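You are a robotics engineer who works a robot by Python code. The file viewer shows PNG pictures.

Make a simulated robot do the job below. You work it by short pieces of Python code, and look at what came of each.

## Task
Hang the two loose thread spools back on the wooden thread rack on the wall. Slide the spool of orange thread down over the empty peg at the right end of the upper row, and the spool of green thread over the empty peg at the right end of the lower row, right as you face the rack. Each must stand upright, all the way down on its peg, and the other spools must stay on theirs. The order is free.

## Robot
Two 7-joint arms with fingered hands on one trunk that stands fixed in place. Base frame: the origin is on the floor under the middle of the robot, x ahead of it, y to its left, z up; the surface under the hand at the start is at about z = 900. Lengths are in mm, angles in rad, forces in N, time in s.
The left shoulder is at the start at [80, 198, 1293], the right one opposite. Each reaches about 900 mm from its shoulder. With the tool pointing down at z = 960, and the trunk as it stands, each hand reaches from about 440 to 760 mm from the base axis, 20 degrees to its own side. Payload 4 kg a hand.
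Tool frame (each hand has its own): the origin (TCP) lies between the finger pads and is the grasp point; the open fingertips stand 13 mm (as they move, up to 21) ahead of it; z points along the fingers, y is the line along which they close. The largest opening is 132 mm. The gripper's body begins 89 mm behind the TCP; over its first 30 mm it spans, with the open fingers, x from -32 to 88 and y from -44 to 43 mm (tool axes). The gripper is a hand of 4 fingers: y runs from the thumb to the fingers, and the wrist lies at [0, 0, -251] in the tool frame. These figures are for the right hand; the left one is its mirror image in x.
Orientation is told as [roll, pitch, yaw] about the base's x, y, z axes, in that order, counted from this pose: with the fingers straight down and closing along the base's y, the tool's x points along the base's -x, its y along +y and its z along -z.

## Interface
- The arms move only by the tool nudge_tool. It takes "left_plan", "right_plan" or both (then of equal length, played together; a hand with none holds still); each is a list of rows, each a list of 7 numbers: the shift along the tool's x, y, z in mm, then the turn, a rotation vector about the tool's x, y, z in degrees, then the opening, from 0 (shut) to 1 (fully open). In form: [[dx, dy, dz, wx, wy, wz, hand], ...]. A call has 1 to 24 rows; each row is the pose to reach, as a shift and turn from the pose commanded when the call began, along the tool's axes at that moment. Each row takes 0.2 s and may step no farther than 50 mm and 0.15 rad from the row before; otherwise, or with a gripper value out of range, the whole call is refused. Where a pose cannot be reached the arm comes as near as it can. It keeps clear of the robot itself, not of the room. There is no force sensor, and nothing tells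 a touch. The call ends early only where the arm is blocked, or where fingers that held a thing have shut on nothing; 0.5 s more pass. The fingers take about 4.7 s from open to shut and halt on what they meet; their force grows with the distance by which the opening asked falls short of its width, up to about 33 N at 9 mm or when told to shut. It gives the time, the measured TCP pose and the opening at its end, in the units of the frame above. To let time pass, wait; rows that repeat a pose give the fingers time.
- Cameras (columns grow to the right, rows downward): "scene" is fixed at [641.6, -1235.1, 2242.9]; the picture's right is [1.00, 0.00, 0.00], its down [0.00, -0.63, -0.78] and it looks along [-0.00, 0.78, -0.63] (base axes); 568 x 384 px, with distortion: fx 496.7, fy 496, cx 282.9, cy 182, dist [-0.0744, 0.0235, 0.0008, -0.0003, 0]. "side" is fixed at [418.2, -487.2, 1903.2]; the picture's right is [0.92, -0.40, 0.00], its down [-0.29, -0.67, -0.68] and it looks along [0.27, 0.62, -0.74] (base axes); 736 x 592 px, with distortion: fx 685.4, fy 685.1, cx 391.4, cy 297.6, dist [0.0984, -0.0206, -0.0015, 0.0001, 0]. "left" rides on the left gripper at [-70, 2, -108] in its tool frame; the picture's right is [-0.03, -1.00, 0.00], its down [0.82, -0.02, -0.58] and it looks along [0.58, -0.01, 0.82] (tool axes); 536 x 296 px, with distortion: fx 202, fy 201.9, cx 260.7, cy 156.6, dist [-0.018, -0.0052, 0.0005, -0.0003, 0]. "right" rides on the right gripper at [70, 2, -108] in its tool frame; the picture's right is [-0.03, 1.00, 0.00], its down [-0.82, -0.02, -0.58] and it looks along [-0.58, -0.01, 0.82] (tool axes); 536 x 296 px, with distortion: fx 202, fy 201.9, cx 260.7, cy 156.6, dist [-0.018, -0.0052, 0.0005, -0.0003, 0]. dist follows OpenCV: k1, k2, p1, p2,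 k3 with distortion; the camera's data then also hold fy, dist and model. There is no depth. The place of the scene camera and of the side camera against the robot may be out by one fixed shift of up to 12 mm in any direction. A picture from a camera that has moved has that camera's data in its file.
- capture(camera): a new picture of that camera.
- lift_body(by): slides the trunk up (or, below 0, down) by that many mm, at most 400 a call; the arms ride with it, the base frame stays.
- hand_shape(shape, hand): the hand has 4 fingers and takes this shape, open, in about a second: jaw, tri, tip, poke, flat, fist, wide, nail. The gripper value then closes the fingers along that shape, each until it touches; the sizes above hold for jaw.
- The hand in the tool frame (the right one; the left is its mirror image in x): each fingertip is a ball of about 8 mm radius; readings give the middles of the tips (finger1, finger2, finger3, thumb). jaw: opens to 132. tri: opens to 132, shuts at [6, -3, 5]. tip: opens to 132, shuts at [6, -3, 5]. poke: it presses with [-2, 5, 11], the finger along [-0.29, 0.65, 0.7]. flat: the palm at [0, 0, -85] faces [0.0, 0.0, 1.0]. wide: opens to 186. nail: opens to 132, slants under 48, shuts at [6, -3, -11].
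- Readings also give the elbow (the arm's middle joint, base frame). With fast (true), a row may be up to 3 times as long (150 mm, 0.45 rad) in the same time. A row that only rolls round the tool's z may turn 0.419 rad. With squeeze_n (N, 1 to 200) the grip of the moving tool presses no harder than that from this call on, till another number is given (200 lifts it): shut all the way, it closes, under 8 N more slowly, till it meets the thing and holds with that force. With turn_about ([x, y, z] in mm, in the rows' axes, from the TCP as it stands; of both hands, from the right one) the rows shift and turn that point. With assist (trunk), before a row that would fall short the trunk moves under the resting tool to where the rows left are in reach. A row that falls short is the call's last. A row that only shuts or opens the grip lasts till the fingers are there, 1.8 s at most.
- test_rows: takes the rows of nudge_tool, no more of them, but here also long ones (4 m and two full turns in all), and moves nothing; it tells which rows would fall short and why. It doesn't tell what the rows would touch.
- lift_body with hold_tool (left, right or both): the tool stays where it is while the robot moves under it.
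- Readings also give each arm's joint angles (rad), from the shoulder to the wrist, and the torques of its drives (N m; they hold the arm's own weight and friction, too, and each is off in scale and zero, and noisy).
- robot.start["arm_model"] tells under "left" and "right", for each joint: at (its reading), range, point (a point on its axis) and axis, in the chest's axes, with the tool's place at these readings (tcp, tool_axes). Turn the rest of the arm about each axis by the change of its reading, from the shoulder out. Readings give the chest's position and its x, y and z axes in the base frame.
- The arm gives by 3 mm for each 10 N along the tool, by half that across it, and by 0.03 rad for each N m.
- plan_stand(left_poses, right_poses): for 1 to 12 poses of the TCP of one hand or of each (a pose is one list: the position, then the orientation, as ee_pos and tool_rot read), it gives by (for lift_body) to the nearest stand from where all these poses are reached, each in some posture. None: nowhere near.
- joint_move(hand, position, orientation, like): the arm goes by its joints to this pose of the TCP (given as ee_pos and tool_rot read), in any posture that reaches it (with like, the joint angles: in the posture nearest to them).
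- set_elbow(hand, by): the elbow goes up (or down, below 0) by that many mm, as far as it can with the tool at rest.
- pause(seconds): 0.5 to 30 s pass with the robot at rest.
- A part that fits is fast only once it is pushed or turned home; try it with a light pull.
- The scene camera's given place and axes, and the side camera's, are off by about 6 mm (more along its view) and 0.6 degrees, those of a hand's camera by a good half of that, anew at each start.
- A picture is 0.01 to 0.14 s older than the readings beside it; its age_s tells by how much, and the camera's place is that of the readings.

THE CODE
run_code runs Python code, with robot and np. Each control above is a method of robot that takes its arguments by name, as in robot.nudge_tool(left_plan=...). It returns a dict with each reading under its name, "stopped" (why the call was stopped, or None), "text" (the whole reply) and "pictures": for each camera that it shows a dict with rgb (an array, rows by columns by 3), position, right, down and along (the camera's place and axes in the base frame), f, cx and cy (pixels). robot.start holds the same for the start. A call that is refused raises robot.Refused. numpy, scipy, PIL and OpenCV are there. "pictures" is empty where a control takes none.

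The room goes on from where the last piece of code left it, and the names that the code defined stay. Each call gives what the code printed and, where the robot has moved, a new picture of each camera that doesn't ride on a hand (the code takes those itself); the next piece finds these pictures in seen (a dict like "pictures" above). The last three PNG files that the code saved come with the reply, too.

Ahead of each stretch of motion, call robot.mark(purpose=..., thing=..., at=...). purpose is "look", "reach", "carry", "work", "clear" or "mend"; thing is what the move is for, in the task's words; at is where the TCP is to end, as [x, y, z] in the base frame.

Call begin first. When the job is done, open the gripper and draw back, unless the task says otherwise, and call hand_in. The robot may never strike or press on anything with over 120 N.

Request:
begin()

```text
The code runs in /workdir/runs/start0.
time_s: 0.0
left_ee_pos: [682.1, 198.5, 1144.9]
left_tool_rot: [-0.002, -0.003, 0.001]
left_finger_gap: 131.5
left_shape: jaw
left_fingertips: [[-18.0, 74.2, 4.6], [18.4, 74.2, 4.8], [18.0, -75.0, 4.7], [-18.9, -73.9, 4.7]]
left_joint angles: [0.0, 1.121, 0.67, 0.251, 1.929, 2.773, -2.784]
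left_joint torques: [0.29, 31.47, 12.62, 7.73, 0.07, -0.06, -0.02]
left_elbow: [383.8, 199.3, 1289.8]
right_ee_pos: [681.5, -197.1, 1103.3]
right_tool_rot: [-0.001, 0.0, 0.0]
right_finger_gap: 131.8
right_shape: jaw
right_fingertips: [[18.2, 74.3, 4.9], [-18.3, 74.3, 4.5], [-18.3, -74.2, 5.1], [18.1, -74.1, 5.4]]
right_joint angles: [0.0, 1.021, 0.565, 0.476, 1.843, 2.864, 0.272]
right_joint torques: [1.04, 15.77, 9.99, 3.67, -0.35, -0.02, 0.16]
right_elbow: [389.8, -198.5, 1247.7]
trunk travel left (down, up): [-703.0, 137.0]
chest position: [5.6, 0.4, 1292.5]
chest axes: [[1.0, 0.0, -0.0041], [0.0, 1.0, 0.0], [0.0041, 0.0, 1.0]]
at 0 s; pictures: scene, side
```

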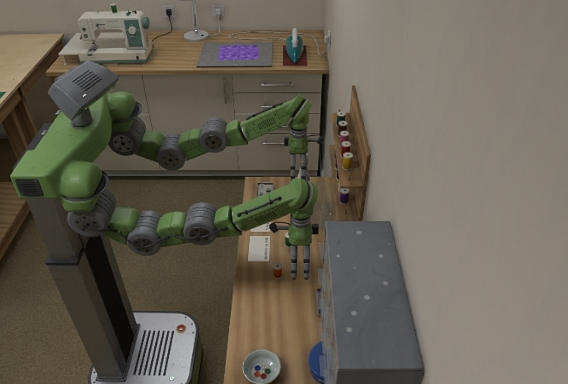

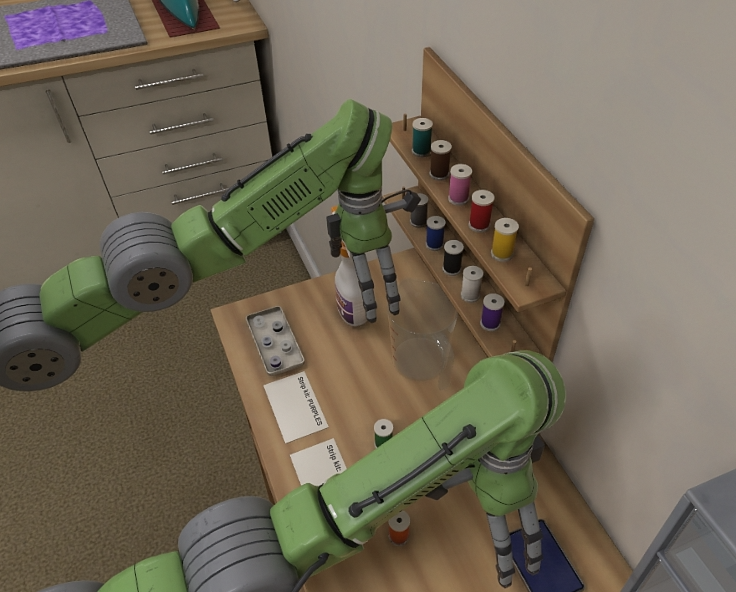

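```python
from PIL import Image
import cv2, json
print(robot.start.keys())
print(robot.start["arm_model"])
P={}
for c in ["scene","side","left","right"]:
    r=robot.capture(camera=c)
    P[c]=r["pictures"][c]
    print(c,{k:v for k,v in P[c].items() if k!='rgb'})
def save(img,name,s=2,box=None):
    im=Image.fromarray(np.asarray(img).astype(np.uint8))
    if box: im=im.crop(box)
    im=im.resize((int(im.width*s),int(im.height*s)),Image.BICUBIC); im.save(name)
save(P['left']['rgb'],'l.png',2.5)
save(P['right']['rgb'],'r.png',2.5)
save(P['side']['rgb'],'s.png',2)
```

```text
dict_keys(['stopped', 'text', 'time_s', 'left_ee_pos', 'left_tool_rot', 'left_finger_gap', 'left_shape', 'left_fingertips', 'left_joint angles', 'left_joint torques', 'left_elbow', 'right_ee_pos', 'right_tool_rot', 'right_finger_gap', 'right_shape', 'right_fingertips', 'right_joint angles', 'right_joint torques', 'right_elbow', 'trunk travel left (down, up)', 'chest position', 'chest axes', 'pictures', 'arm_model'])
{'left': {'at': [-0.00017, 1.12068, 0.67021, 0.25133, 1.92824, 2.7735, -2.78415], 'range': [[-1.8675, 1.8675], [-1.15192, 2.16421], [-0.45379, 1.65806], [0.03491, 2.56563], [-2.86234, 2.86234], [-2.86234, 2.86234], [-3.00197, 3.00197]], 'point': [[74.3, 197.6, 100.5], [74.7, 197.6, 0.5], [226.2, 197.5, -72.0], [381.9, 197.5, 0.5], [485.2, 197.5, 13.2], [669.7, 197.5, 108.2], [670.3, 197.4, 38.2]], 'axis': [[-0.0041, 0.0, 1.0], [-0.0001, -1.0, 0.0], [-0.0001, -1.0, 0.0], [-0.0001, -1.0, 0.0], [-0.889, 0.0001, -0.4579], [-0.816, 0.3032, 0.4921], [-0.0095, 0.0011, 1.0]], 'slides': [False, False, False, False, False, False, False], 'tcp': [672.1, 197.2, -143.2], 'tool_axes': [[-1.0, -0.0005, -0.0095], [-0.0005, 1.0, -0.0011], [0.0095, -0.0011, -1.0]]}, 'right': {'at': [0.0, 1.02172, 0.56601,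 0.47717, 1.84289, 2.86496, 0.27192], 'range': [[-1.8675, 1.8675], [-1.15192, 2.16421], [-0.45379, 1.65806], [0.03491, 2.56563], [-2.86234, 2.86234], [-2.86234, 2.86234], [-3.00197, 3.00197]], 'point': [[74.3, -197.5, 100.5], [74.7, -197.5, 0.5], [218.3, -197.5, -86.6], [385.4, -197.5, -47.0], [488.4, -197.5, -32.0], [670.7, -197.5, 67.1], [671.2, -197.5, -2.9]], 'axis': [[0.0041, 0.0, -1.0], [0.0, -1.0, 0.0], [0.0, -1.0, 0.0], [0.0, -1.0, 0.0], [0.8784, 0.0, 0.4779], [0.838, 0.2327, -0.4936], [0.0077, 0.0005, -1.0]], 'slides': [False, False, False, False, False, False, False], 'tcp': [672.6, -197.4, -184.2], 'tool_axes': [[-1.0, 0.0002, -0.0077], [0.0002, 1.0, 0.0005], [0.0077, 0.0005, -1.0]]}}
scene {'position': array([  641.6, -1235.1,  2242.9]), 'right': array([1.   , 0.001, 0.   ]), 'down': array([ 6.000e-04, -6.263e-01, -7.796e-01]), 'along': array([-0.0008,  0.7796, -0.6263]), 'f': 496.7, 'cx': 282.9, 'cy': 182.0, 'fy': 496.0, 'dist': array([-0.0744,  0.0235,  0.0008, -0.0003,  0.    ]), 'model': 'radial', 'age_s': 0.032}
side {'position': array([ 418.2, -487.2, 1903.2]), 'right': array([ 0.916 , -0.4012,  0.    ]), 'down': array([-0.295 , -0.6735, -0.6778]), 'along': array([ 0.2719,  0.6209, -0.7352]), 'f': 685.4, 'cx': 391.4, 'cy': 297.6, 'fy': 685.1, 'dist': array([ 0.0984, -0.0206, -0.0015,  0.0001,  0.    ]), 'model': 'radial', 'age_s': 0.021}
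left {'position': array([ 751.2,  198.5, 1252.1]), 'right': array([ 0.0251, -0.9997,  0.0026]), 'down': array([-0.8171, -0.019 ,  0.5763]), 'along': array([-0.5761, -0.0166, -0.8172]), 'f': 202.0, 'cx': 260.7, 'cy': 156.6, 'fy': 201.9, 'dist': array([-0.018 , -0.0052,  0.0005, -0.0003,  0.    ]), 'model': 'radial', 'age_s': 0.029}
right {'position': array([ 611.4, -195.3, 1212.7]), 'right': array([0.0224, 0.9998, 0.0013]), 'down': array([ 0.8165, -0.019 ,  0.5771]), 'along': array([ 0.5771, -0.0119, -0.8166]), 'f': 202.0, 'cx': 260.7, 'cy': 156.6, 'fy': 201.9, 'dist': array([-0.018 , -0.0052,  0.0005, -0.0003,  0.    ]), 'model': 'radial', 'age_s': 0.023}
at 0 s; pictures: l.png, r.png, s.png
```

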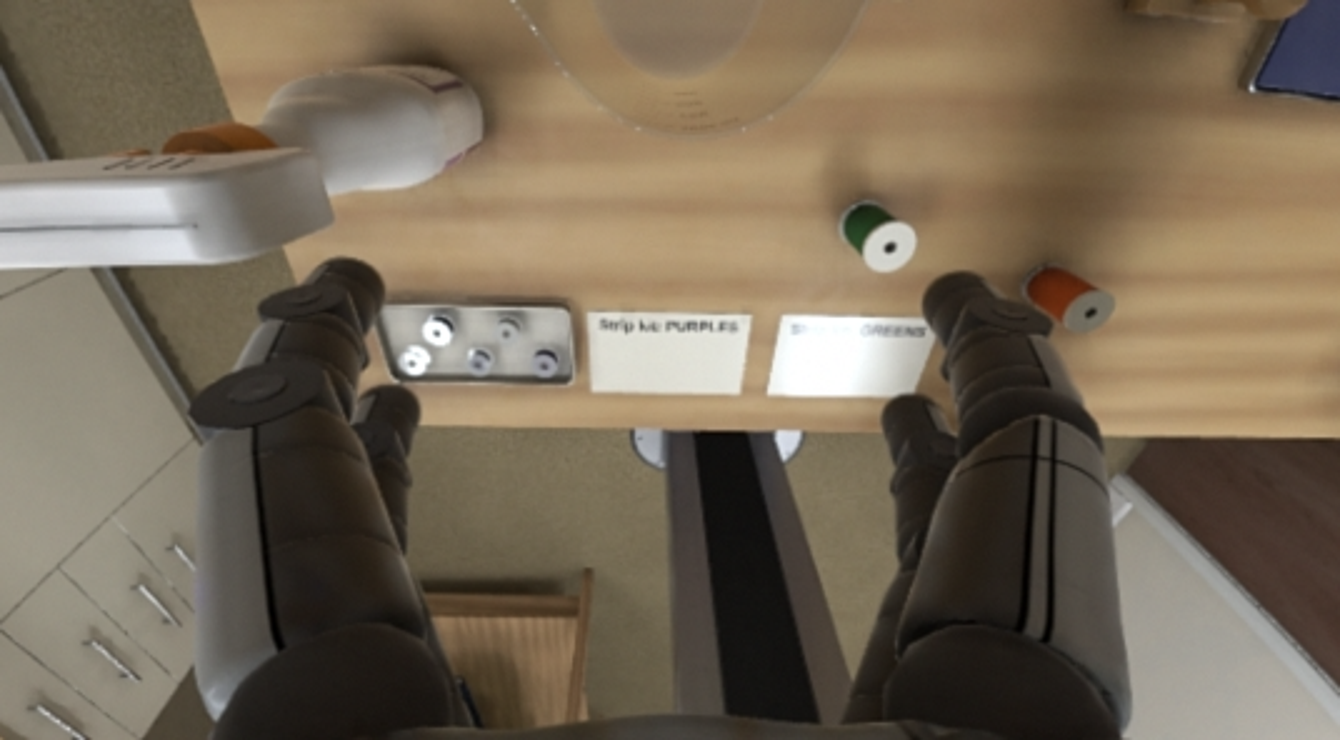

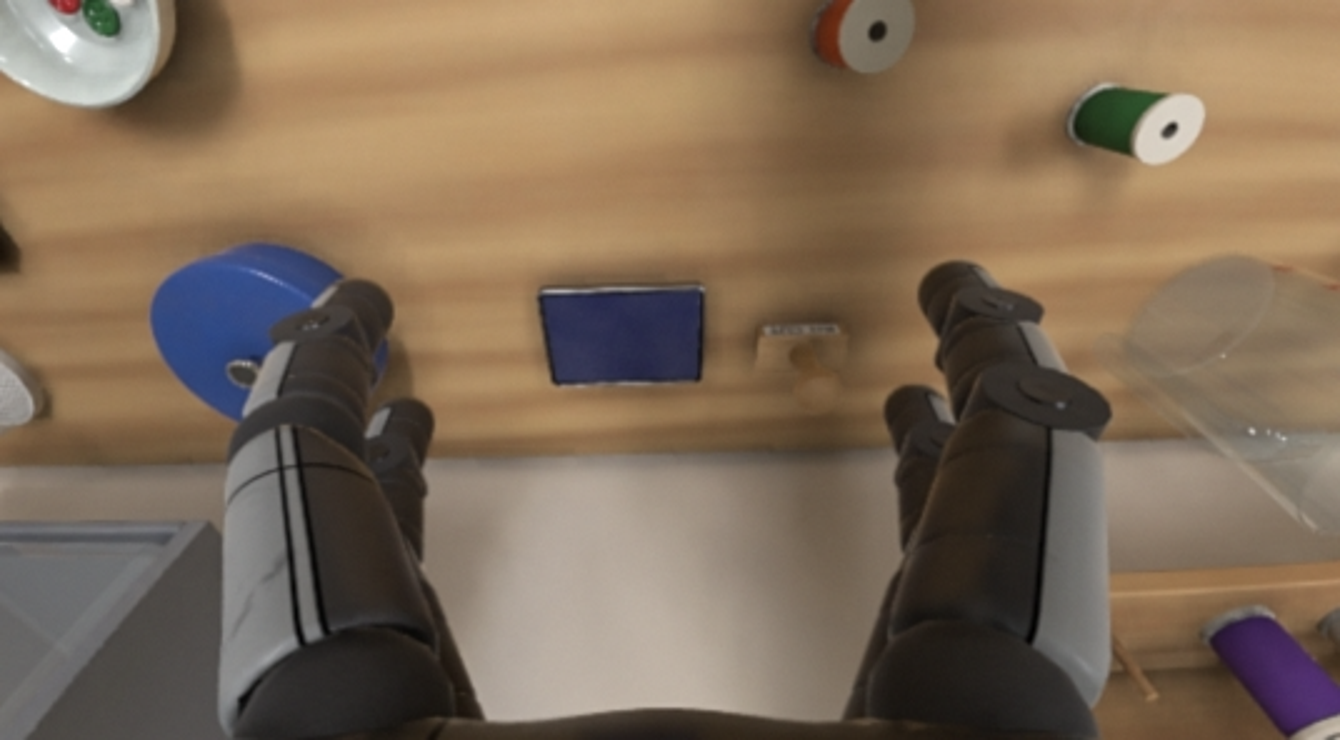

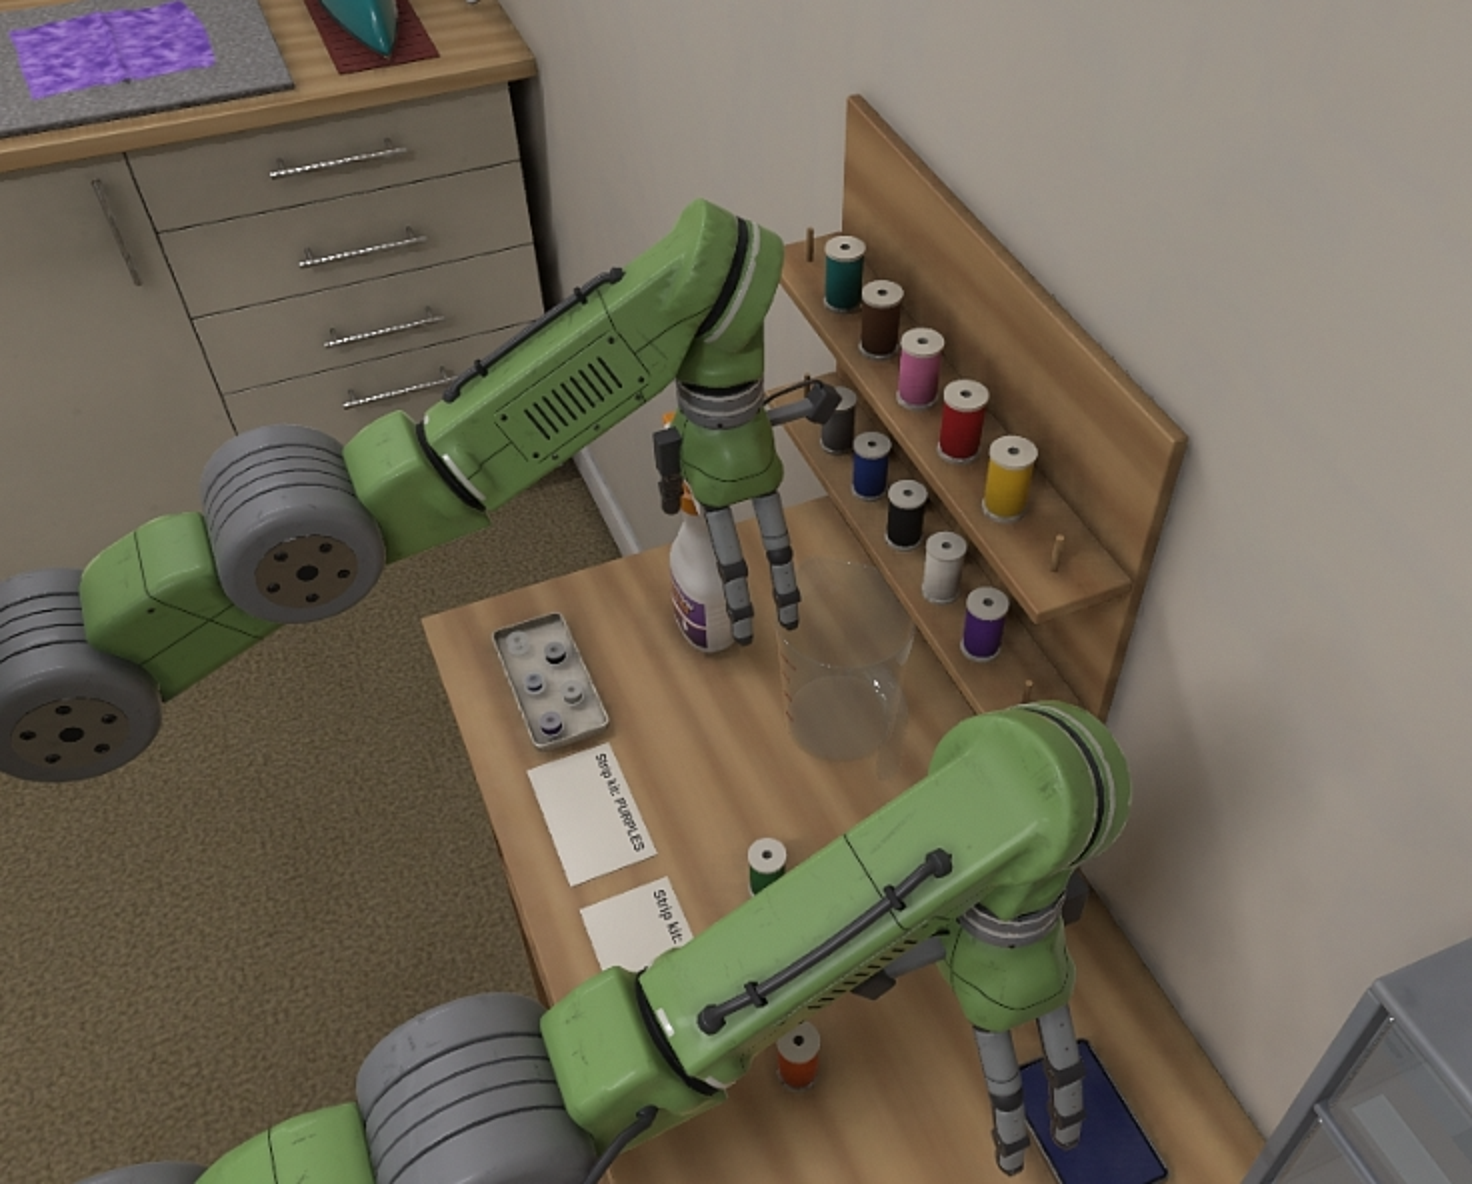

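```python
def ray(p,u,v):
    K=np.array([[p['f'],0,p['cx']],[0,p.get('fy',p['f']),p['cy']],[0,0,1.]])
    n=cv2.undistortPointsIter(np.array([[[u,v]]],float),K,np.array(p['dist'],float),None,None,(3,100,1e-10))[0,0]
    d=n[0]*np.array(p['right'])+n[1]*np.array(p['down'])+np.array(p['along'])
    return np.array(p['position'],float),d/np.linalg.norm(d)
def proj(p,X):
    X=np.atleast_2d(np.array(X,float))-np.array(p['position'])
    C=np.stack([X@np.array(p['right']),X@np.array(p['down']),X@np.array(p['along'])],1)
    K=np.array([[p['f'],0,p['cx']],[0,p.get('fy',p['f']),p['cy']],[0,0,1.]])
    uv,_=cv2.projectPoints(C,np.zeros(3),np.zeros(3),K,np.array(p['dist'],float))
    return uv[:,0].squeeze()
def tri(obs):
    A=np.zeros((3,3));b=np.zeros(3);R=[ray(*o) for o in obs]
    for o,d in R:
        M=np.eye(3)-np.outer(d,d);A+=M;b+=M@o
    X=np.linalg.solve(A,b)
    return X.round(1),[round(float(np.linalg.norm(np.cross(X-o,d))),1) for o,d in R]
def atz(p,u,v,z,ax=2):
    o,d=ray(p,u,v);return (o+d*(z-o[ax])/d[ax]).round(1)
from PIL import ImageDraw
def zoom(p,box,s,name,step=10,pts=None):
    im=Image.fromarray(np.asarray(p['rgb']).astype(np.uint8)).crop(box)
    im=im.resize((im.width*s,im.height*s),Image.BICUBIC)
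    d=ImageDraw.Draw(im)
    for x in range((box[0]//step+1)*step,box[2],step):
        X=(x-box[0]+.5)*s; d.line([X,0,X,8],fill='cyan'); d.text((X+2,8),str(x),fill='cyan')
    for y in range((box[1]//step+1)*step,box[3],step):
        Y=(y-box[1]+.5)*s; d.line([0,Y,8,Y],fill='cyan'); d.text((10,Y-4),str(y),fill='cyan')
    if pts is not None:
        for u,v in pts:
            X=(u-box[0]+.5)*s;Y=(v-box[1]+.5)*s; d.ellipse([X-1.5,Y-1.5,X+1.5,Y+1.5],fill='red')
    im.save(name)
zoom(P['scene'],(300,75,390,235),8,'a.png')
zoom(P['side'],(450,190,610,370),7,'b.png')
zoom(P['scene'],(220,165,360,305),8,'c.png')
```

```text
at 0 s; pictures: a.png, b.png, c.png
```

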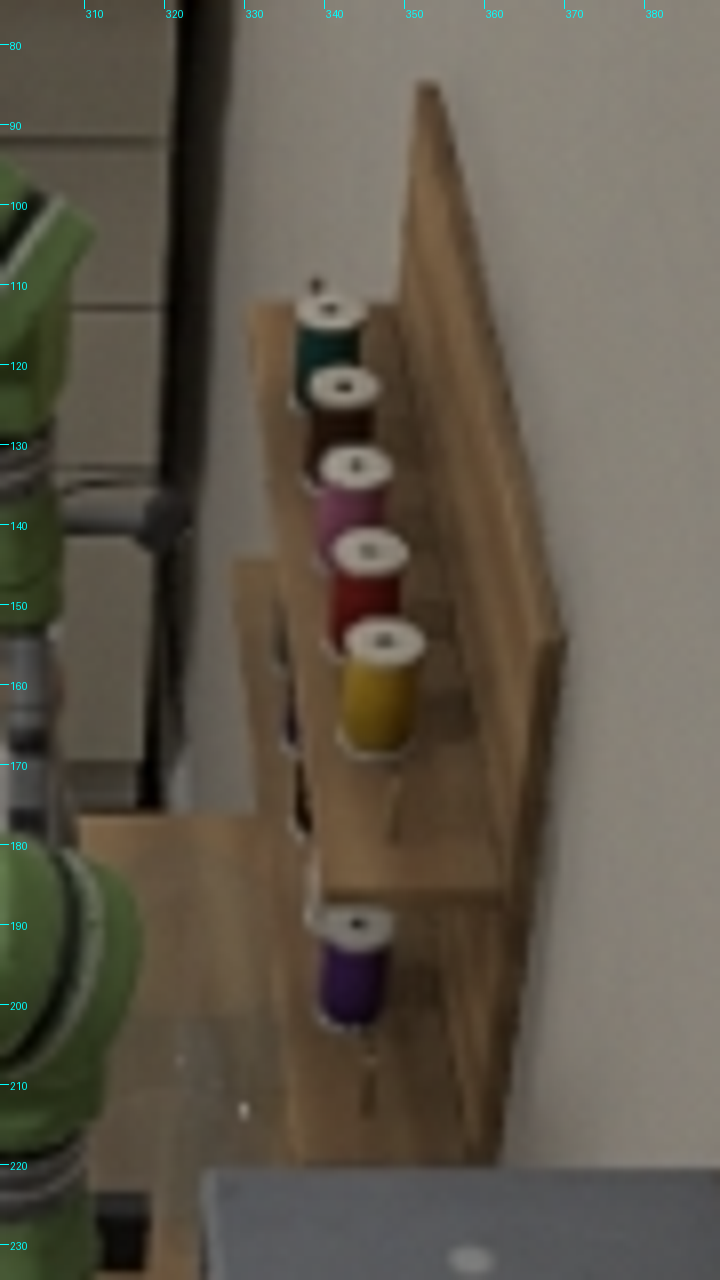

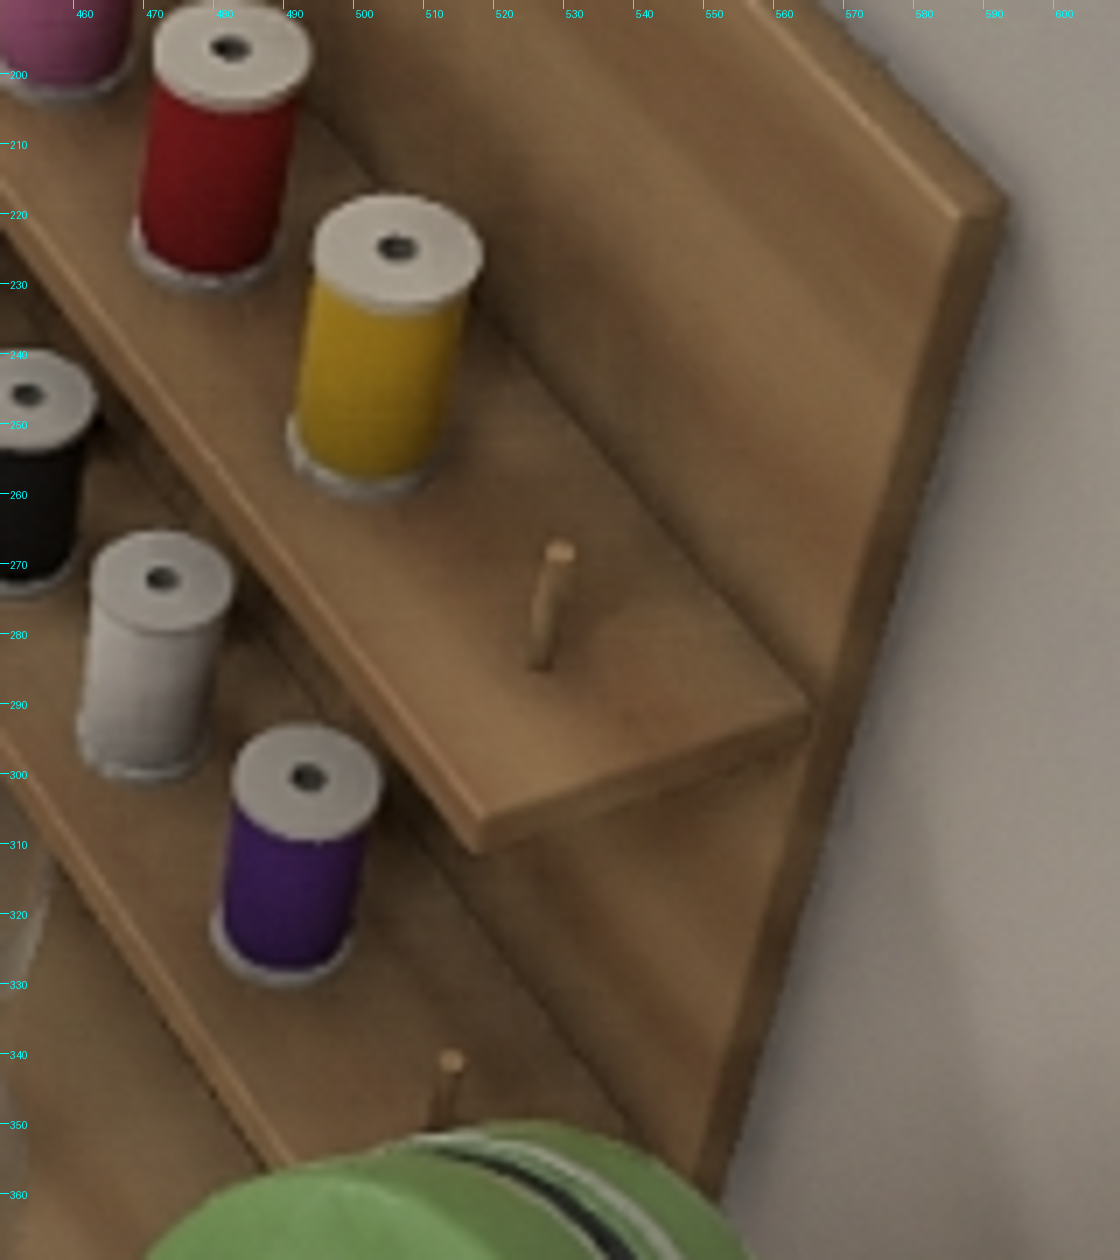

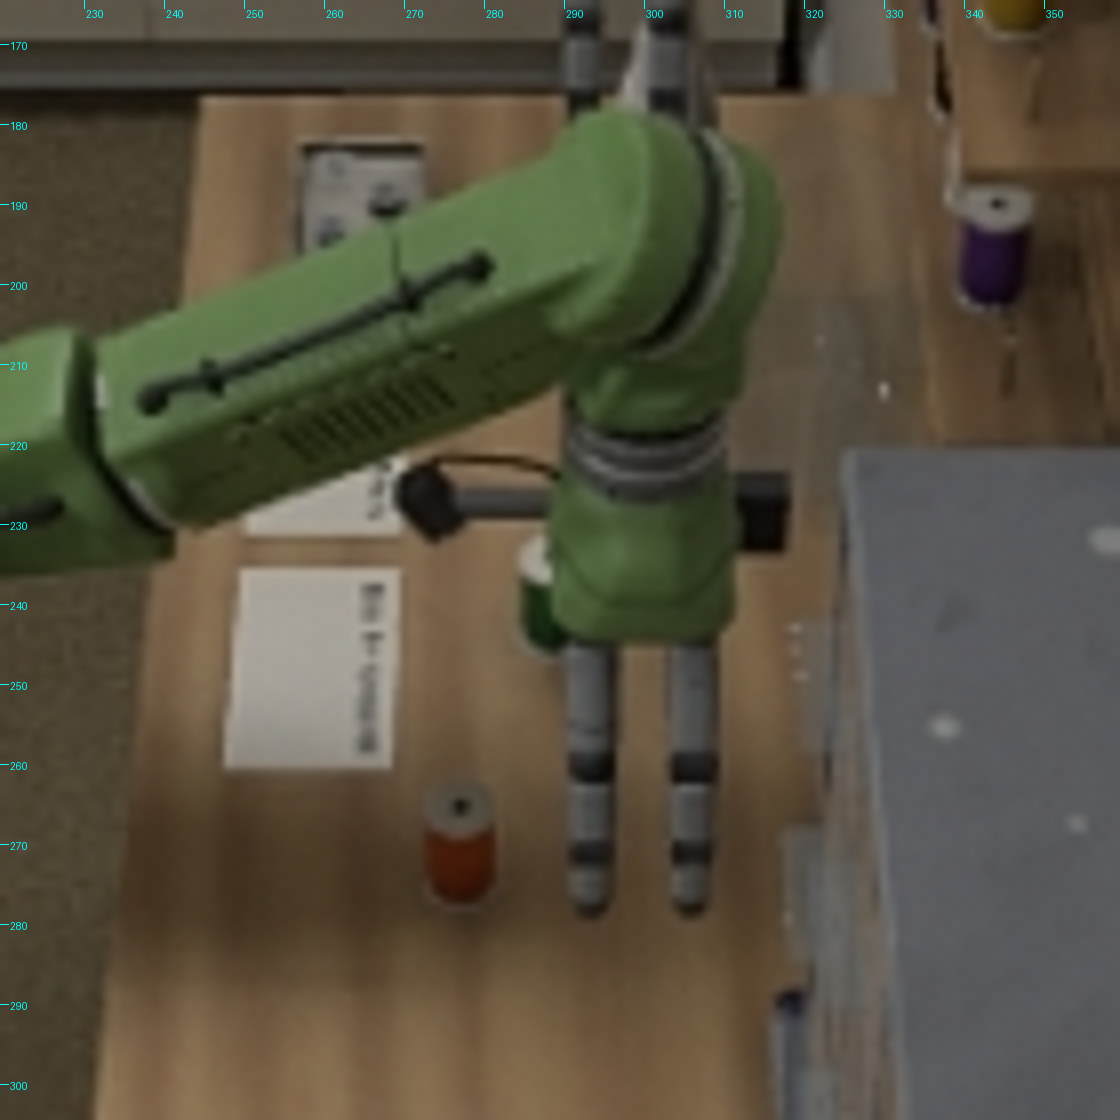

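```python
def dark(p,u,v,r=3,it=3):
    g=np.asarray(p['rgb']).astype(float).mean(2)
    for _ in range(it):
        x0,y0=int(round(u)),int(round(v));R=int(np.ceil(r))+1
        yy,xx=np.mgrid[y0-R:y0+R+1,x0-R:x0+R+1]
        m=((xx-u)**2+(yy-v)**2<=r*r)
        G=g[yy,xx];w=np.clip(np.percentile(G[m],75)-G,0,None)*m
        u=(w*xx).sum()/w.sum();v=(w*yy).sum()/w.sum()
    return round(u,2),round(v,2)
S,C,L,R_=P['side'],P['scene'],P['left'],P['right']
f=lambda x,y,s:(x/s-.5,y/s-.5)
pts={
'green':{'side':dark(S,*f(767,855,2),4),'left':dark(L,*f(890,247,2.5),4.5),'right':dark(R_,*f(1170,130,2.5),6)},
'orange':{'side':dark(S,*f(798,1041,2),4),'left':dark(L,*f(1091,313,2.5),4.5),'right':dark(R_,*f(877,31,2.5),7),'scene':dark(C,277,265,2.5)},
'yellow':{'side':dark(S,506,225,4.5),'scene':dark(C,347.5,154.5,2.3)},
'red':{'side':dark(S,482,196.5,4.5),'scene':dark(C,345.5,143.4,2.3)},
'pink':{'side':dark(S,*f(922,342,2),4),'scene':dark(C,344,132.7,2.3)},
'brown':{'side':dark(S,*f(882,293,2),4),'scene':dark(C,342.5,122.7,2.3)},
'teal':{'side':dark(S,*f(845,247,2),4),'scene':dark(C,340.7,113,2.)},
'purple':{'side':dark(S,493.5,300.5,4.5),'scene':dark(C,344,190,2.3)},
'pegU':{'side':(529.4,268.3),'scene':(349.3,171.5)},
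'pegUb':{'side':(526.6,284.3),'scene':(348.5,179.3)},
'pegL':{'side':(514,341),'scene':(346,206.8),'right':f(1151,696,2.5)},
'pegLb':{'scene':(345.3,213.3),'right':f(1113,638,2.5)},
'shelfU_fr':{'side':(518,307),'scene':(340,185.2)},
'shelfU_br':{'side':(565,290.5),'scene':(362.5,185.2)},
'board_tr':{'side':(586.5,220.5),'scene':(367,154.5)},
}
for k,o in pts.items():
    print(k,o,tri([(P[c],*uv) for c,uv in o.items()]))
for k in ['green','orange']:
    print(k,tri([(P[c],*pts[k][c]) for c in ['left','right']]))
zoom(R_,(420,220,536,296),10,'a.png')
zoom(R_,(310,0,500,80),7,'b.png')
zoom(S,(470,420,736,592),5,'c.png')
```

```text
green {'side': (np.float64(383.01), np.float64(426.92)), 'left': (np.float64(355.6), np.float64(98.61)), 'right': (np.float64(467.44), np.float64(51.61))} (array([647.8,  54.6, 953.3]), [7.9, 4.9, 4.1])
orange {'side': (np.float64(398.79), np.float64(519.73)), 'left': (np.float64(435.74), np.float64(124.65)), 'right': (np.float64(350.71), np.float64(12.18)), 'scene': (np.float64(277.08), np.float64(265.22))} (array([611.9, -93.6, 955.7]), [9.0, 1.6, 6.9, 9.2])
yellow {'side': (np.float64(506.32), np.float64(224.93)), 'scene': (np.float64(347.62), np.float64(154.64))} (array([ 854. ,  109.5, 1275.1]), [4.4, 4.4])
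red {'side': (np.float64(482.49), np.float64(196.39)), 'scene': (np.float64(346.02), np.float64(143.47))} (array([ 856.4,  181.5, 1271.1]), [4.3, 4.3])
pink {'side': (np.float64(460.84), np.float64(170.01)), 'scene': (np.float64(344.25), np.float64(132.63))} (array([ 857.2,  251. , 1270.2]), [4.3, 4.3])
brown {'side': (np.float64(440.69), np.float64(145.67)), 'scene': (np.float64(342.55), np.float64(122.72))} (array([ 858.3,  322.1, 1267.7]), [3.9, 3.9])
teal {'side': (np.float64(422.19), np.float64(123.02)), 'scene': (np.float64(340.83), np.float64(113.23))} (array([ 858.5,  391.4, 1267. ]), [3.7, 3.7])
purple {'side': (np.float64(493.7), np.float64(300.51)), 'scene': (np.float64(344.36), np.float64(188.73))} (array([ 852. ,  105.4, 1128.6]), [7.0, 7.0])
pegU {'side': (529.4, 268.3), 'scene': (349.3, 171.5)} (array([ 853.1,   40.6, 1255.7]), [5.9, 5.9])
pegUb {'side': (526.6, 284.3), 'scene': (348.5, 179.3)} (array([ 853.1,   39.3, 1225. ]), [5.3, 5.3])
pegL {'side': (514, 341), 'scene': (346, 206.8), 'right': (459.9, 277.9)} (array([ 851. ,   28.2, 1113.3]), [8.9, 6.7, 5.5])
pegLb {'scene': (345.3, 213.3), 'right': (444.7, 254.7)} (array([ 856.1,   29.5, 1085.6]), [2.3, 2.3])
shelfU_fr {'side': (518, 307), 'scene': (340, 185.2)} (array([ 821.9,    8.7, 1224.4]), [5.9, 5.9])
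shelfU_br {'side': (565, 290.5), 'scene': (362.5, 185.2)} (array([ 895.6,    9.8, 1223.6]), [5.6, 5.6])
board_tr {'side': (586.5, 220.5), 'scene': (367, 154.5)} (array([ 898.2,    9.7, 1346.9]), [4.7, 4.7])
green (array([649.5,  50.5, 951.1]), [1.3, 1.3])
orange (array([610.5, -99. , 950.6]), [0.7, 0.7])
at 0 s; pictures: a.png, b.png, c.png
```

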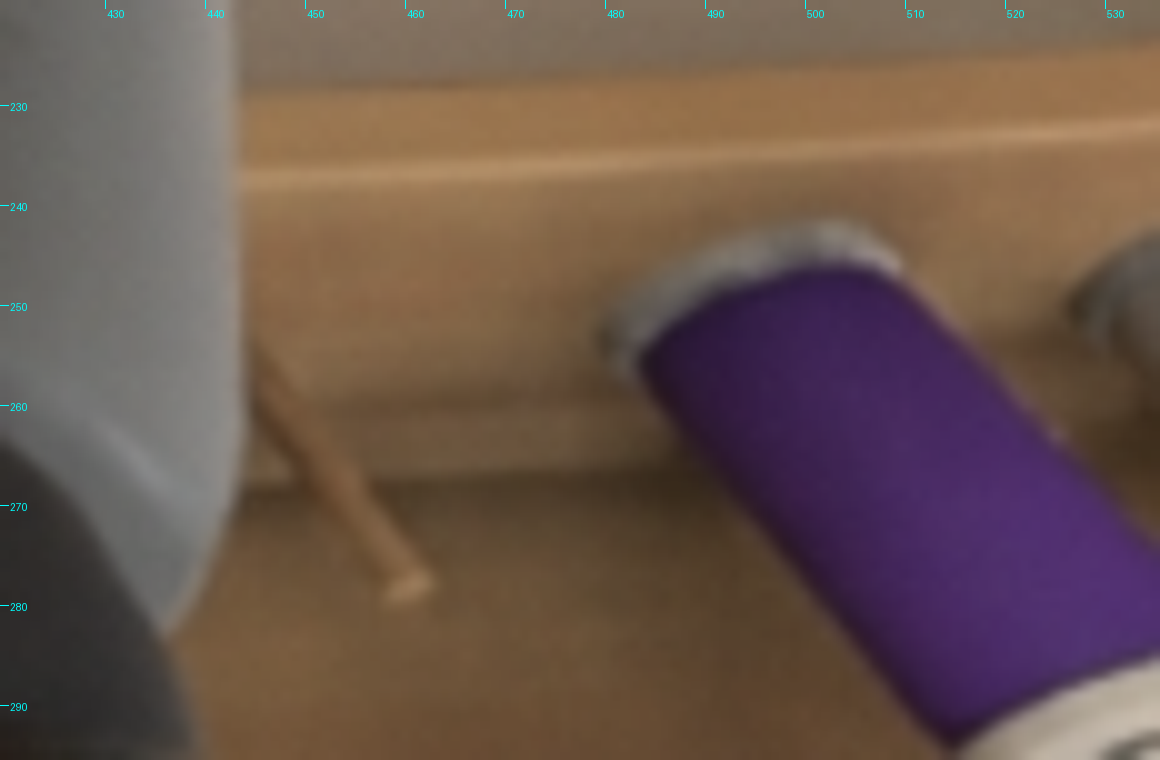

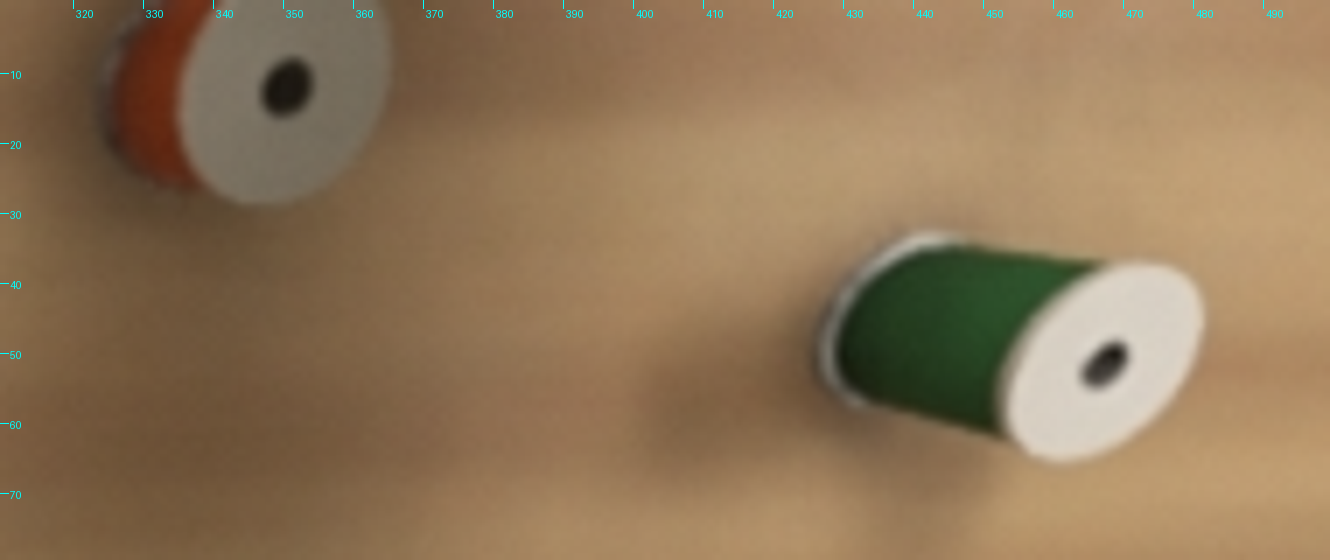

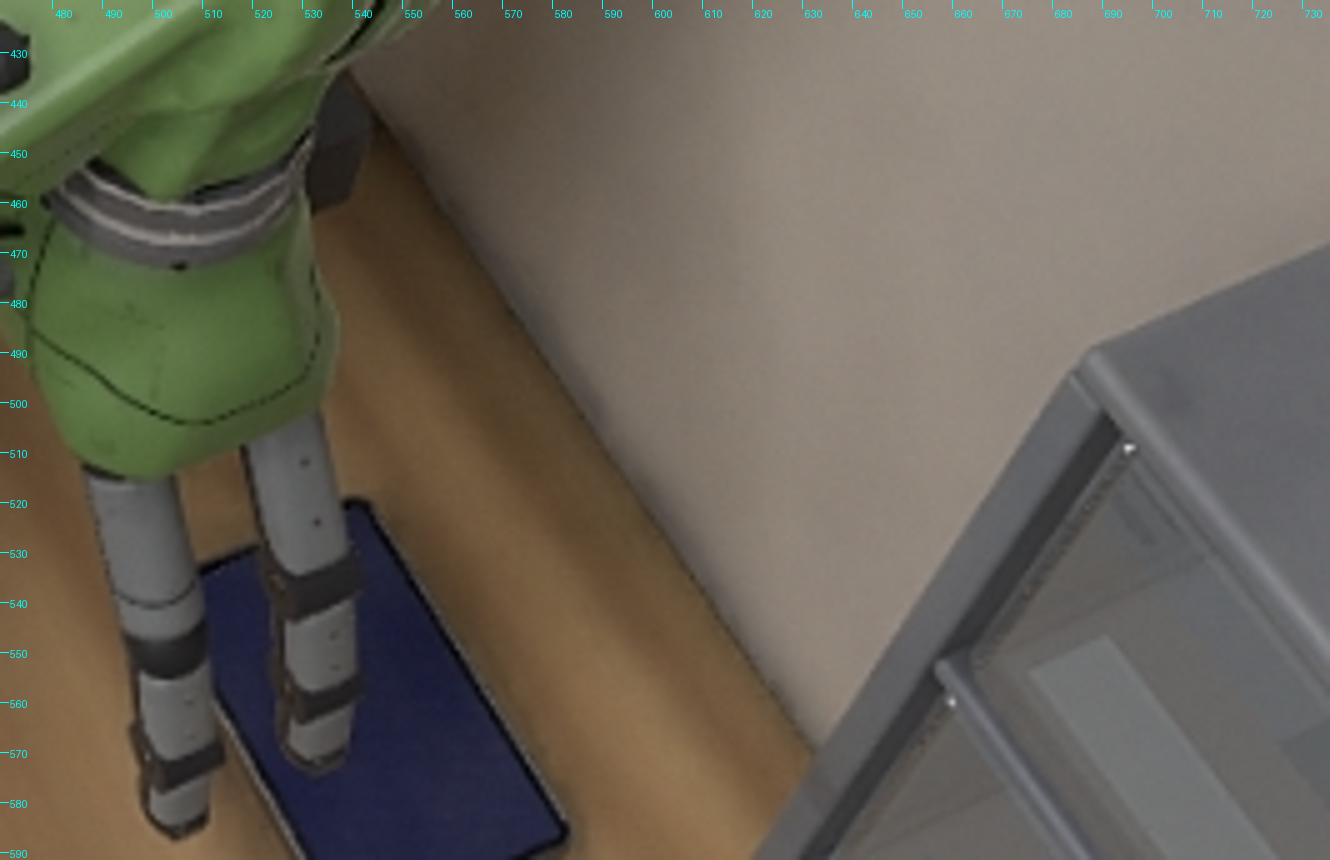

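```python
from scipy.spatial.transform import Rotation as Rot, Slerp
R0=np.diag([-1.,1,-1])
def Rt(rpy): return Rot.from_euler('xyz',rpy).as_matrix()@R0
def rpy(Rm): return Rot.from_matrix(Rm@R0.T).as_euler('xyz')
st=robot.start
p0=np.array(st['right_ee_pos']);Rr0=Rt(st['right_tool_rot'])
def camtool(pic,p,Rm):
    q=dict(pic);q['position']=Rm.T@(np.array(pic['position'])-p)
    for k in['right','down','along']:q[k]=Rm.T@np.array(pic[k])
    return q
CT=camtool(R_,p0,Rr0);print({k:CT[k] for k in['position','right','down','along']})
for n,(u,v),x in[('j2',(1045,400),28),('j3',(998,305),27),('tip',(955,290),18),('j3 thumb',(313,325),27),('j3 f3',(383,452),-9)]:
    print(n,atz(CT,*f(u,v,2.5),x,0))
print(proj(CT,st['right_fingertips'])*2.5)
# obstacles
print('table edge',atz(L,*f(600,429,2.5),900),atz(L,*f(1200,436,2.5),900))
print('jug base',atz(S,*f(843,718,2),900),atz(R_,*f(1200,315,2.5),900))
print('stamp',atz(R_,*f(800,335,2.5),900),'pad',atz(R_,*f(625,335,2.5),900))
print('cab corner',tri([(S,688,491),(C,325.5,221)]))
print('dark thing',tri([(S,543,443),(C,318,224)]))
# flange/hole size
for u,v in[(335.3,14),(365.4,8),(347,28.8),(347,12),(354.4,11.5),(351.5,7.8),(350,16.3)]:
    X=atz(R_,u,v,950.6);print(np.linalg.norm(X-atz(R_,350.7,12.2,950.6)).round(1),end=' ')
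AM=st['arm_model']['right']
def fk(q,chest=None,full=False):
    T=np.eye(4);pts_=[]
    for i in range(7):
        a=np.array(AM['axis'][i]);a/=np.linalg.norm(a);pt=np.array(AM['point'][i])
        pts_.append(T[:3,:3]@pt+T[:3,3])
        Ri=Rot.from_rotvec(a*(q[i]-AM['at'][i])).as_matrix();Ti=np.eye(4);Ti[:3,:3]=Ri;Ti[:3,3]=pt-Ri@pt;T=T@Ti
    cp=np.array(st['chest position']) if chest is None else np.array(chest);CA=np.array(st['chest axes']).T
    p=cp+CA@(T[:3,:3]@np.array(AM['tcp'])+T[:3,3]);Rm=CA@T[:3,:3]@np.array(AM['tool_axes']).T
    if full: return p,Rm,np.array([cp+CA@x for x in pts_])
    return p,Rm
print(fk(st['right_joint angles']))
def ori(th,psi,top=True):
    th,psi=np.radians([th,psi]);z=np.array([np.cos(th)*np.cos(psi),np.cos(th)*np.sin(psi),-np.sin(th)])
    y=np.array([-np.sin(psi),np.cos(psi),0])*(-1 if top else 1);return np.stack([np.cross(y,z),y,z],1)
from scipy.optimize import least_squares
lo,hi=np.array(AM['range']).T
def ik(p,Rm,q0):
    def r(q):
        a,b=fk(q);return np.r_[a-p,300*Rot.from_matrix(b@Rm.T).as_rotvec(),0.5*(q-q0)]
    s=least_squares(r,np.clip(q0,lo+1e-3,hi-1e-3),bounds=(lo,hi));return s.x,np.abs(s.fun[:6]).max()
print()
for top,th in[(True,20),(False,36)]:
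  for sg in(1,-1):
    for n,p in[('or',(610,-99,928)),('gr',(650,50,928)),('L',(853,30,1108)),('U',(853,30,1295))]:
        best=[]
        for q5 in(-2,0,2):
          for q7 in(-2,0,2):
            q,e=ik(np.array(p,float),ori(th,15,top),np.array([0,.3,.8,1.,q5,sg*1.,q7]))
            if e<1 and q[5]*sg>0:best.append(q)
        print(top,sg,n,best[0].round(2) if best else None)
zoom(S,(300,170,440,340),7,'a.png')
```

```text
{'position': array([  70.1       ,    1.69059912, -109.4017453 ]), 'right': array([-0.0224   ,  0.9997982, -0.0022998]), 'down': array([-0.8165    , -0.01957709, -0.57708071]), 'along': array([-0.5771    , -0.01108339,  0.81661149])}
j2 [ 28.   55.5 -53.4]
j3 [ 27.   67.3 -21.4]
tip [18.  75.2  5.7]
j3 thumb [ 27.  -64.  -23.7]
j3 f3 [ -9.  -64.2 -19.7]
[[952.08257848 289.44318891]
 [912.28424828 409.18515329]
 [395.29416577 417.78874787]
 [350.55707135 301.92397948]]
table edge [462. 238. 900.] [ 465.4 -325.6  900. ]
jug base [777.9 198.6 900. ] [773.9 187.5 900. ]
stamp [785.  -95.4 900. ] pad [ 782.3 -218.4  900. ]
cab corner (array([ 743. , -337.5, 1393. ]), [5.0, 5.0])
dark thing (array([ 737.8, -184.7, 1235.1]), [7.3, 7.3])
16.3 15.4 15.3 4.0 3.9 3.9 3.7 (array([ 677.10232503, -197.17685631, 1104.31916984]), array([[-1.00003761e+00, -2.47888477e-04,  9.23259325e-04],
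       [-2.51933335e-04,  1.00000009e+00, -2.03722495e-04],
       [-9.23307892e-04, -2.05487077e-04, -1.00003773e+00]]))

True 1 or [-0.12 -0.81  1.39  0.98 -2.86  0.41 -2.09]
True 1 gr [-0.5  -0.19  0.71  1.22  2.55  0.65 -1.29]
True 1 L [-0.3   0.77  0.19  1.02  2.86  0.88 -1.76]
True 1 U [-0.3   0.96  0.53  0.75  2.77  1.2  -1.87]
True -1 or [-0.12 -0.43  0.63  1.59  0.41 -0.68  1.5 ]
True -1 gr [-0.5  -0.3   0.97  0.99 -0.34 -0.57  2.23]
True -1 L [-0.3   0.61  0.64  0.62  0.14 -0.76  1.82]
True -1 U [-0.3   0.91  0.74  0.52  0.26 -1.11  1.91]
False 1 or [-0.14  0.15 -0.2   2.13  2.86  1.36  1.07]
False 1 gr [-0.48 -0.08  0.76  1.2   2.62  1.13  1.52]
False 1 L [-0.29  0.91  0.41  0.62  2.79  1.16  1.29]
False 1 U [-0.29  1.34  0.32  0.49  2.7   1.43  1.19]
False -1 or [-0.14 -0.5   1.02  1.36  0.43 -1.11 -1.42]
False -1 gr [-0.48 -0.19  1.    0.99  0.05 -1.04 -1.02]
False -1 L [-0.29  0.87  0.59  0.39  0.26 -1.07 -1.24]
False -1 U [-0.29  1.33  0.49  0.25  0.34 -1.33 -1.17]
at 0 s; pictures: a.png
```

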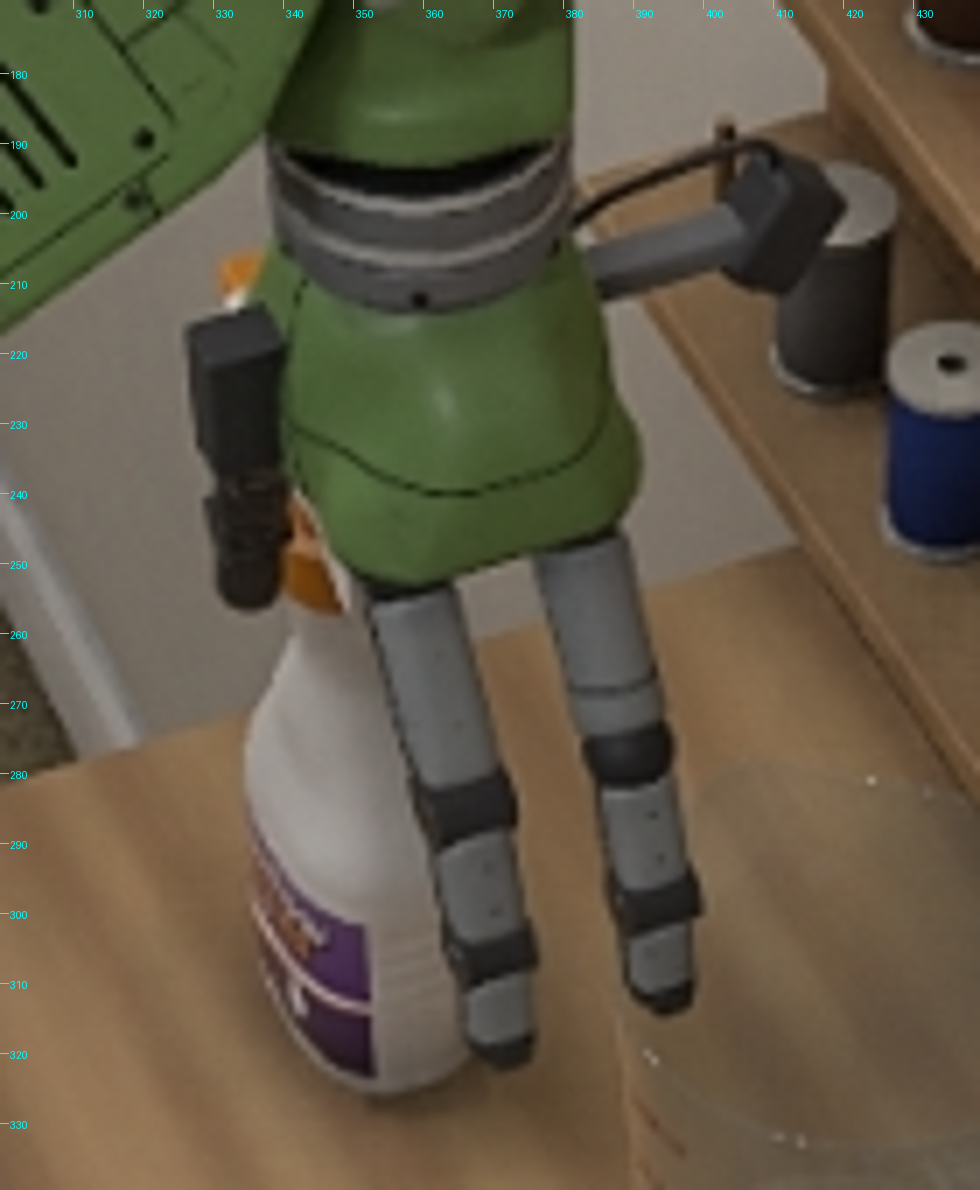

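```python
cmd={'p':p0.copy(),'R':Rr0.copy(),'g':1.0}
def rows_from(poses):
    out=[]
    for p,Rm,g in poses:
        out.append([*map(float,cmd['R'].T@(np.array(p)-cmd['p'])),*map(float,np.degrees(Rot.from_matrix(cmd['R'].T@Rm).as_rotvec())),float(g)])
    return out
RG=ori(20,0,True)
pre=np.array([548.,-99,975])
rv=Rot.from_matrix(Rr0.T@RG).as_rotvec();a=np.linalg.norm(rv);ax=rv/a;print(ax,a)
def prof(n,k=2):
    w=np.ones(n)
    for i in range(k): w[i]=w[-1-i]=(i+1)/(k+1)
    return np.cumsum(w)/w.sum()
opts={}
for name,ang in[('A',a),('B',a-2*np.pi)]:
    poses=[(p0+(pre-p0)*s,Rr0@Rot.from_rotvec(ax*ang*s).as_matrix(),1-0.55*s) for s in prof(24)]
    opts[name]=poses
    q=np.array(st['right_joint angles'])
    for i,(p,Rm,g) in enumerate(poses):
        q,e=ik(p,Rm,q)
        if i%3==2: print(name,i,q.round(2),round(e,1),'wrist',(p-251*Rm[:,2]).round())
    print(robot.test_rows(right_plan=rows_from(poses))['text'])
```

```text
[ 5.73576388e-01 -4.09576022e-04 -8.19151976e-01] 3.1410190771694784
A 2 [-0.09  0.91  0.7   0.44  1.75  2.77  0.13] 0.0 wrist [ 665. -147. 1339.]
A 5 [-0.21  0.64  0.94  0.48  1.62  2.62 -0.08] 0.0 wrist [ 622.  -80. 1305.]
A 8 [-0.33  0.33  1.09  0.64  1.57  2.41 -0.25] 0.0 wrist [ 564.  -30. 1259.]
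A 11 [-0.43  0.02  1.18  0.86  1.59  2.14 -0.38] 0.0 wrist [ 497.   -4. 1207.]
A 14 [-0.51 -0.28  1.2   1.1   1.68  1.82 -0.49] 0.0 wrist [ 430.   -4. 1156.]
A 17 [-0.53 -0.55  1.18  1.31  1.82  1.46 -0.62] 0.0 wrist [ 371.  -27. 1110.]
A 20 [-0.48 -0.78  1.15  1.47  2.05  1.05 -0.83] 0.0 wrist [ 329.  -67. 1076.]
A 23 [-0.4  -0.91  1.17  1.51  2.31  0.78 -1.11] 0.0 wrist [ 312.  -99. 1061.]
every row is in reach
right fingertips at the last pose, as now bent (base frame): [[557.0, -173.0, 991.0], [544.0, -173.0, 957.0], [544.0, -25.0, 958.0], [557.0, -25.0, 992.0]]
B 2 [0.05 0.91 0.65 0.52 2.03 2.86 0.54] 0.0 wrist [ 665. -229. 1339.]
B 5 [0.13 0.67 0.7  0.81 2.3  2.86 0.97] 0.0 wrist [ 622. -269. 1305.]
B 8 [0.19 0.51 0.48 1.31 2.7  2.65 1.61] 0.0 wrist [ 564. -292. 1259.]
B 11 [ 0.19  0.64 -0.21  2.02  2.86  2.48  2.2 ] 19.4 wrist [ 497. -292. 1208.]
B 14 [ 0.08  0.42 -0.21  2.3   2.86  2.16  2.86] 38.7 wrist [ 430. -266. 1156.]
B 17 [ 0.16  0.34 -0.21  2.41  2.86  2.2   3.  ] 67.6 wrist [ 371. -216. 1110.]
B 20 [-0.11  0.39 -0.11  2.57  1.9   2.86  3.  ] 115.4 wrist [ 329. -148. 1076.]
B 23 [-0.19  0.34 -0.04  2.57  1.68  2.86  3.  ] 123.6 wrist [ 312.  -99. 1061.]
right hand would fall short: row 11, 12, 13, 14, 15, 16, 17, 18, 19, 20, 21, 22, 23, 24 (row 11: joint 5 at its end (1 is at the shoulder); short by 5.0 mm and 0.07 rad; another posture of the arm reaches the last pose; with assist the robot looks for a place from which the rows are in reach)
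right fingertips at the last pose, as now bent (base frame): [[557.0, -173.0, 991.0], [544.0, -173.0, 957.0], [544.0, -25.0, 958.0], [557.0, -25.0, 992.0]]
at 0 s; pictures: scene, side
```

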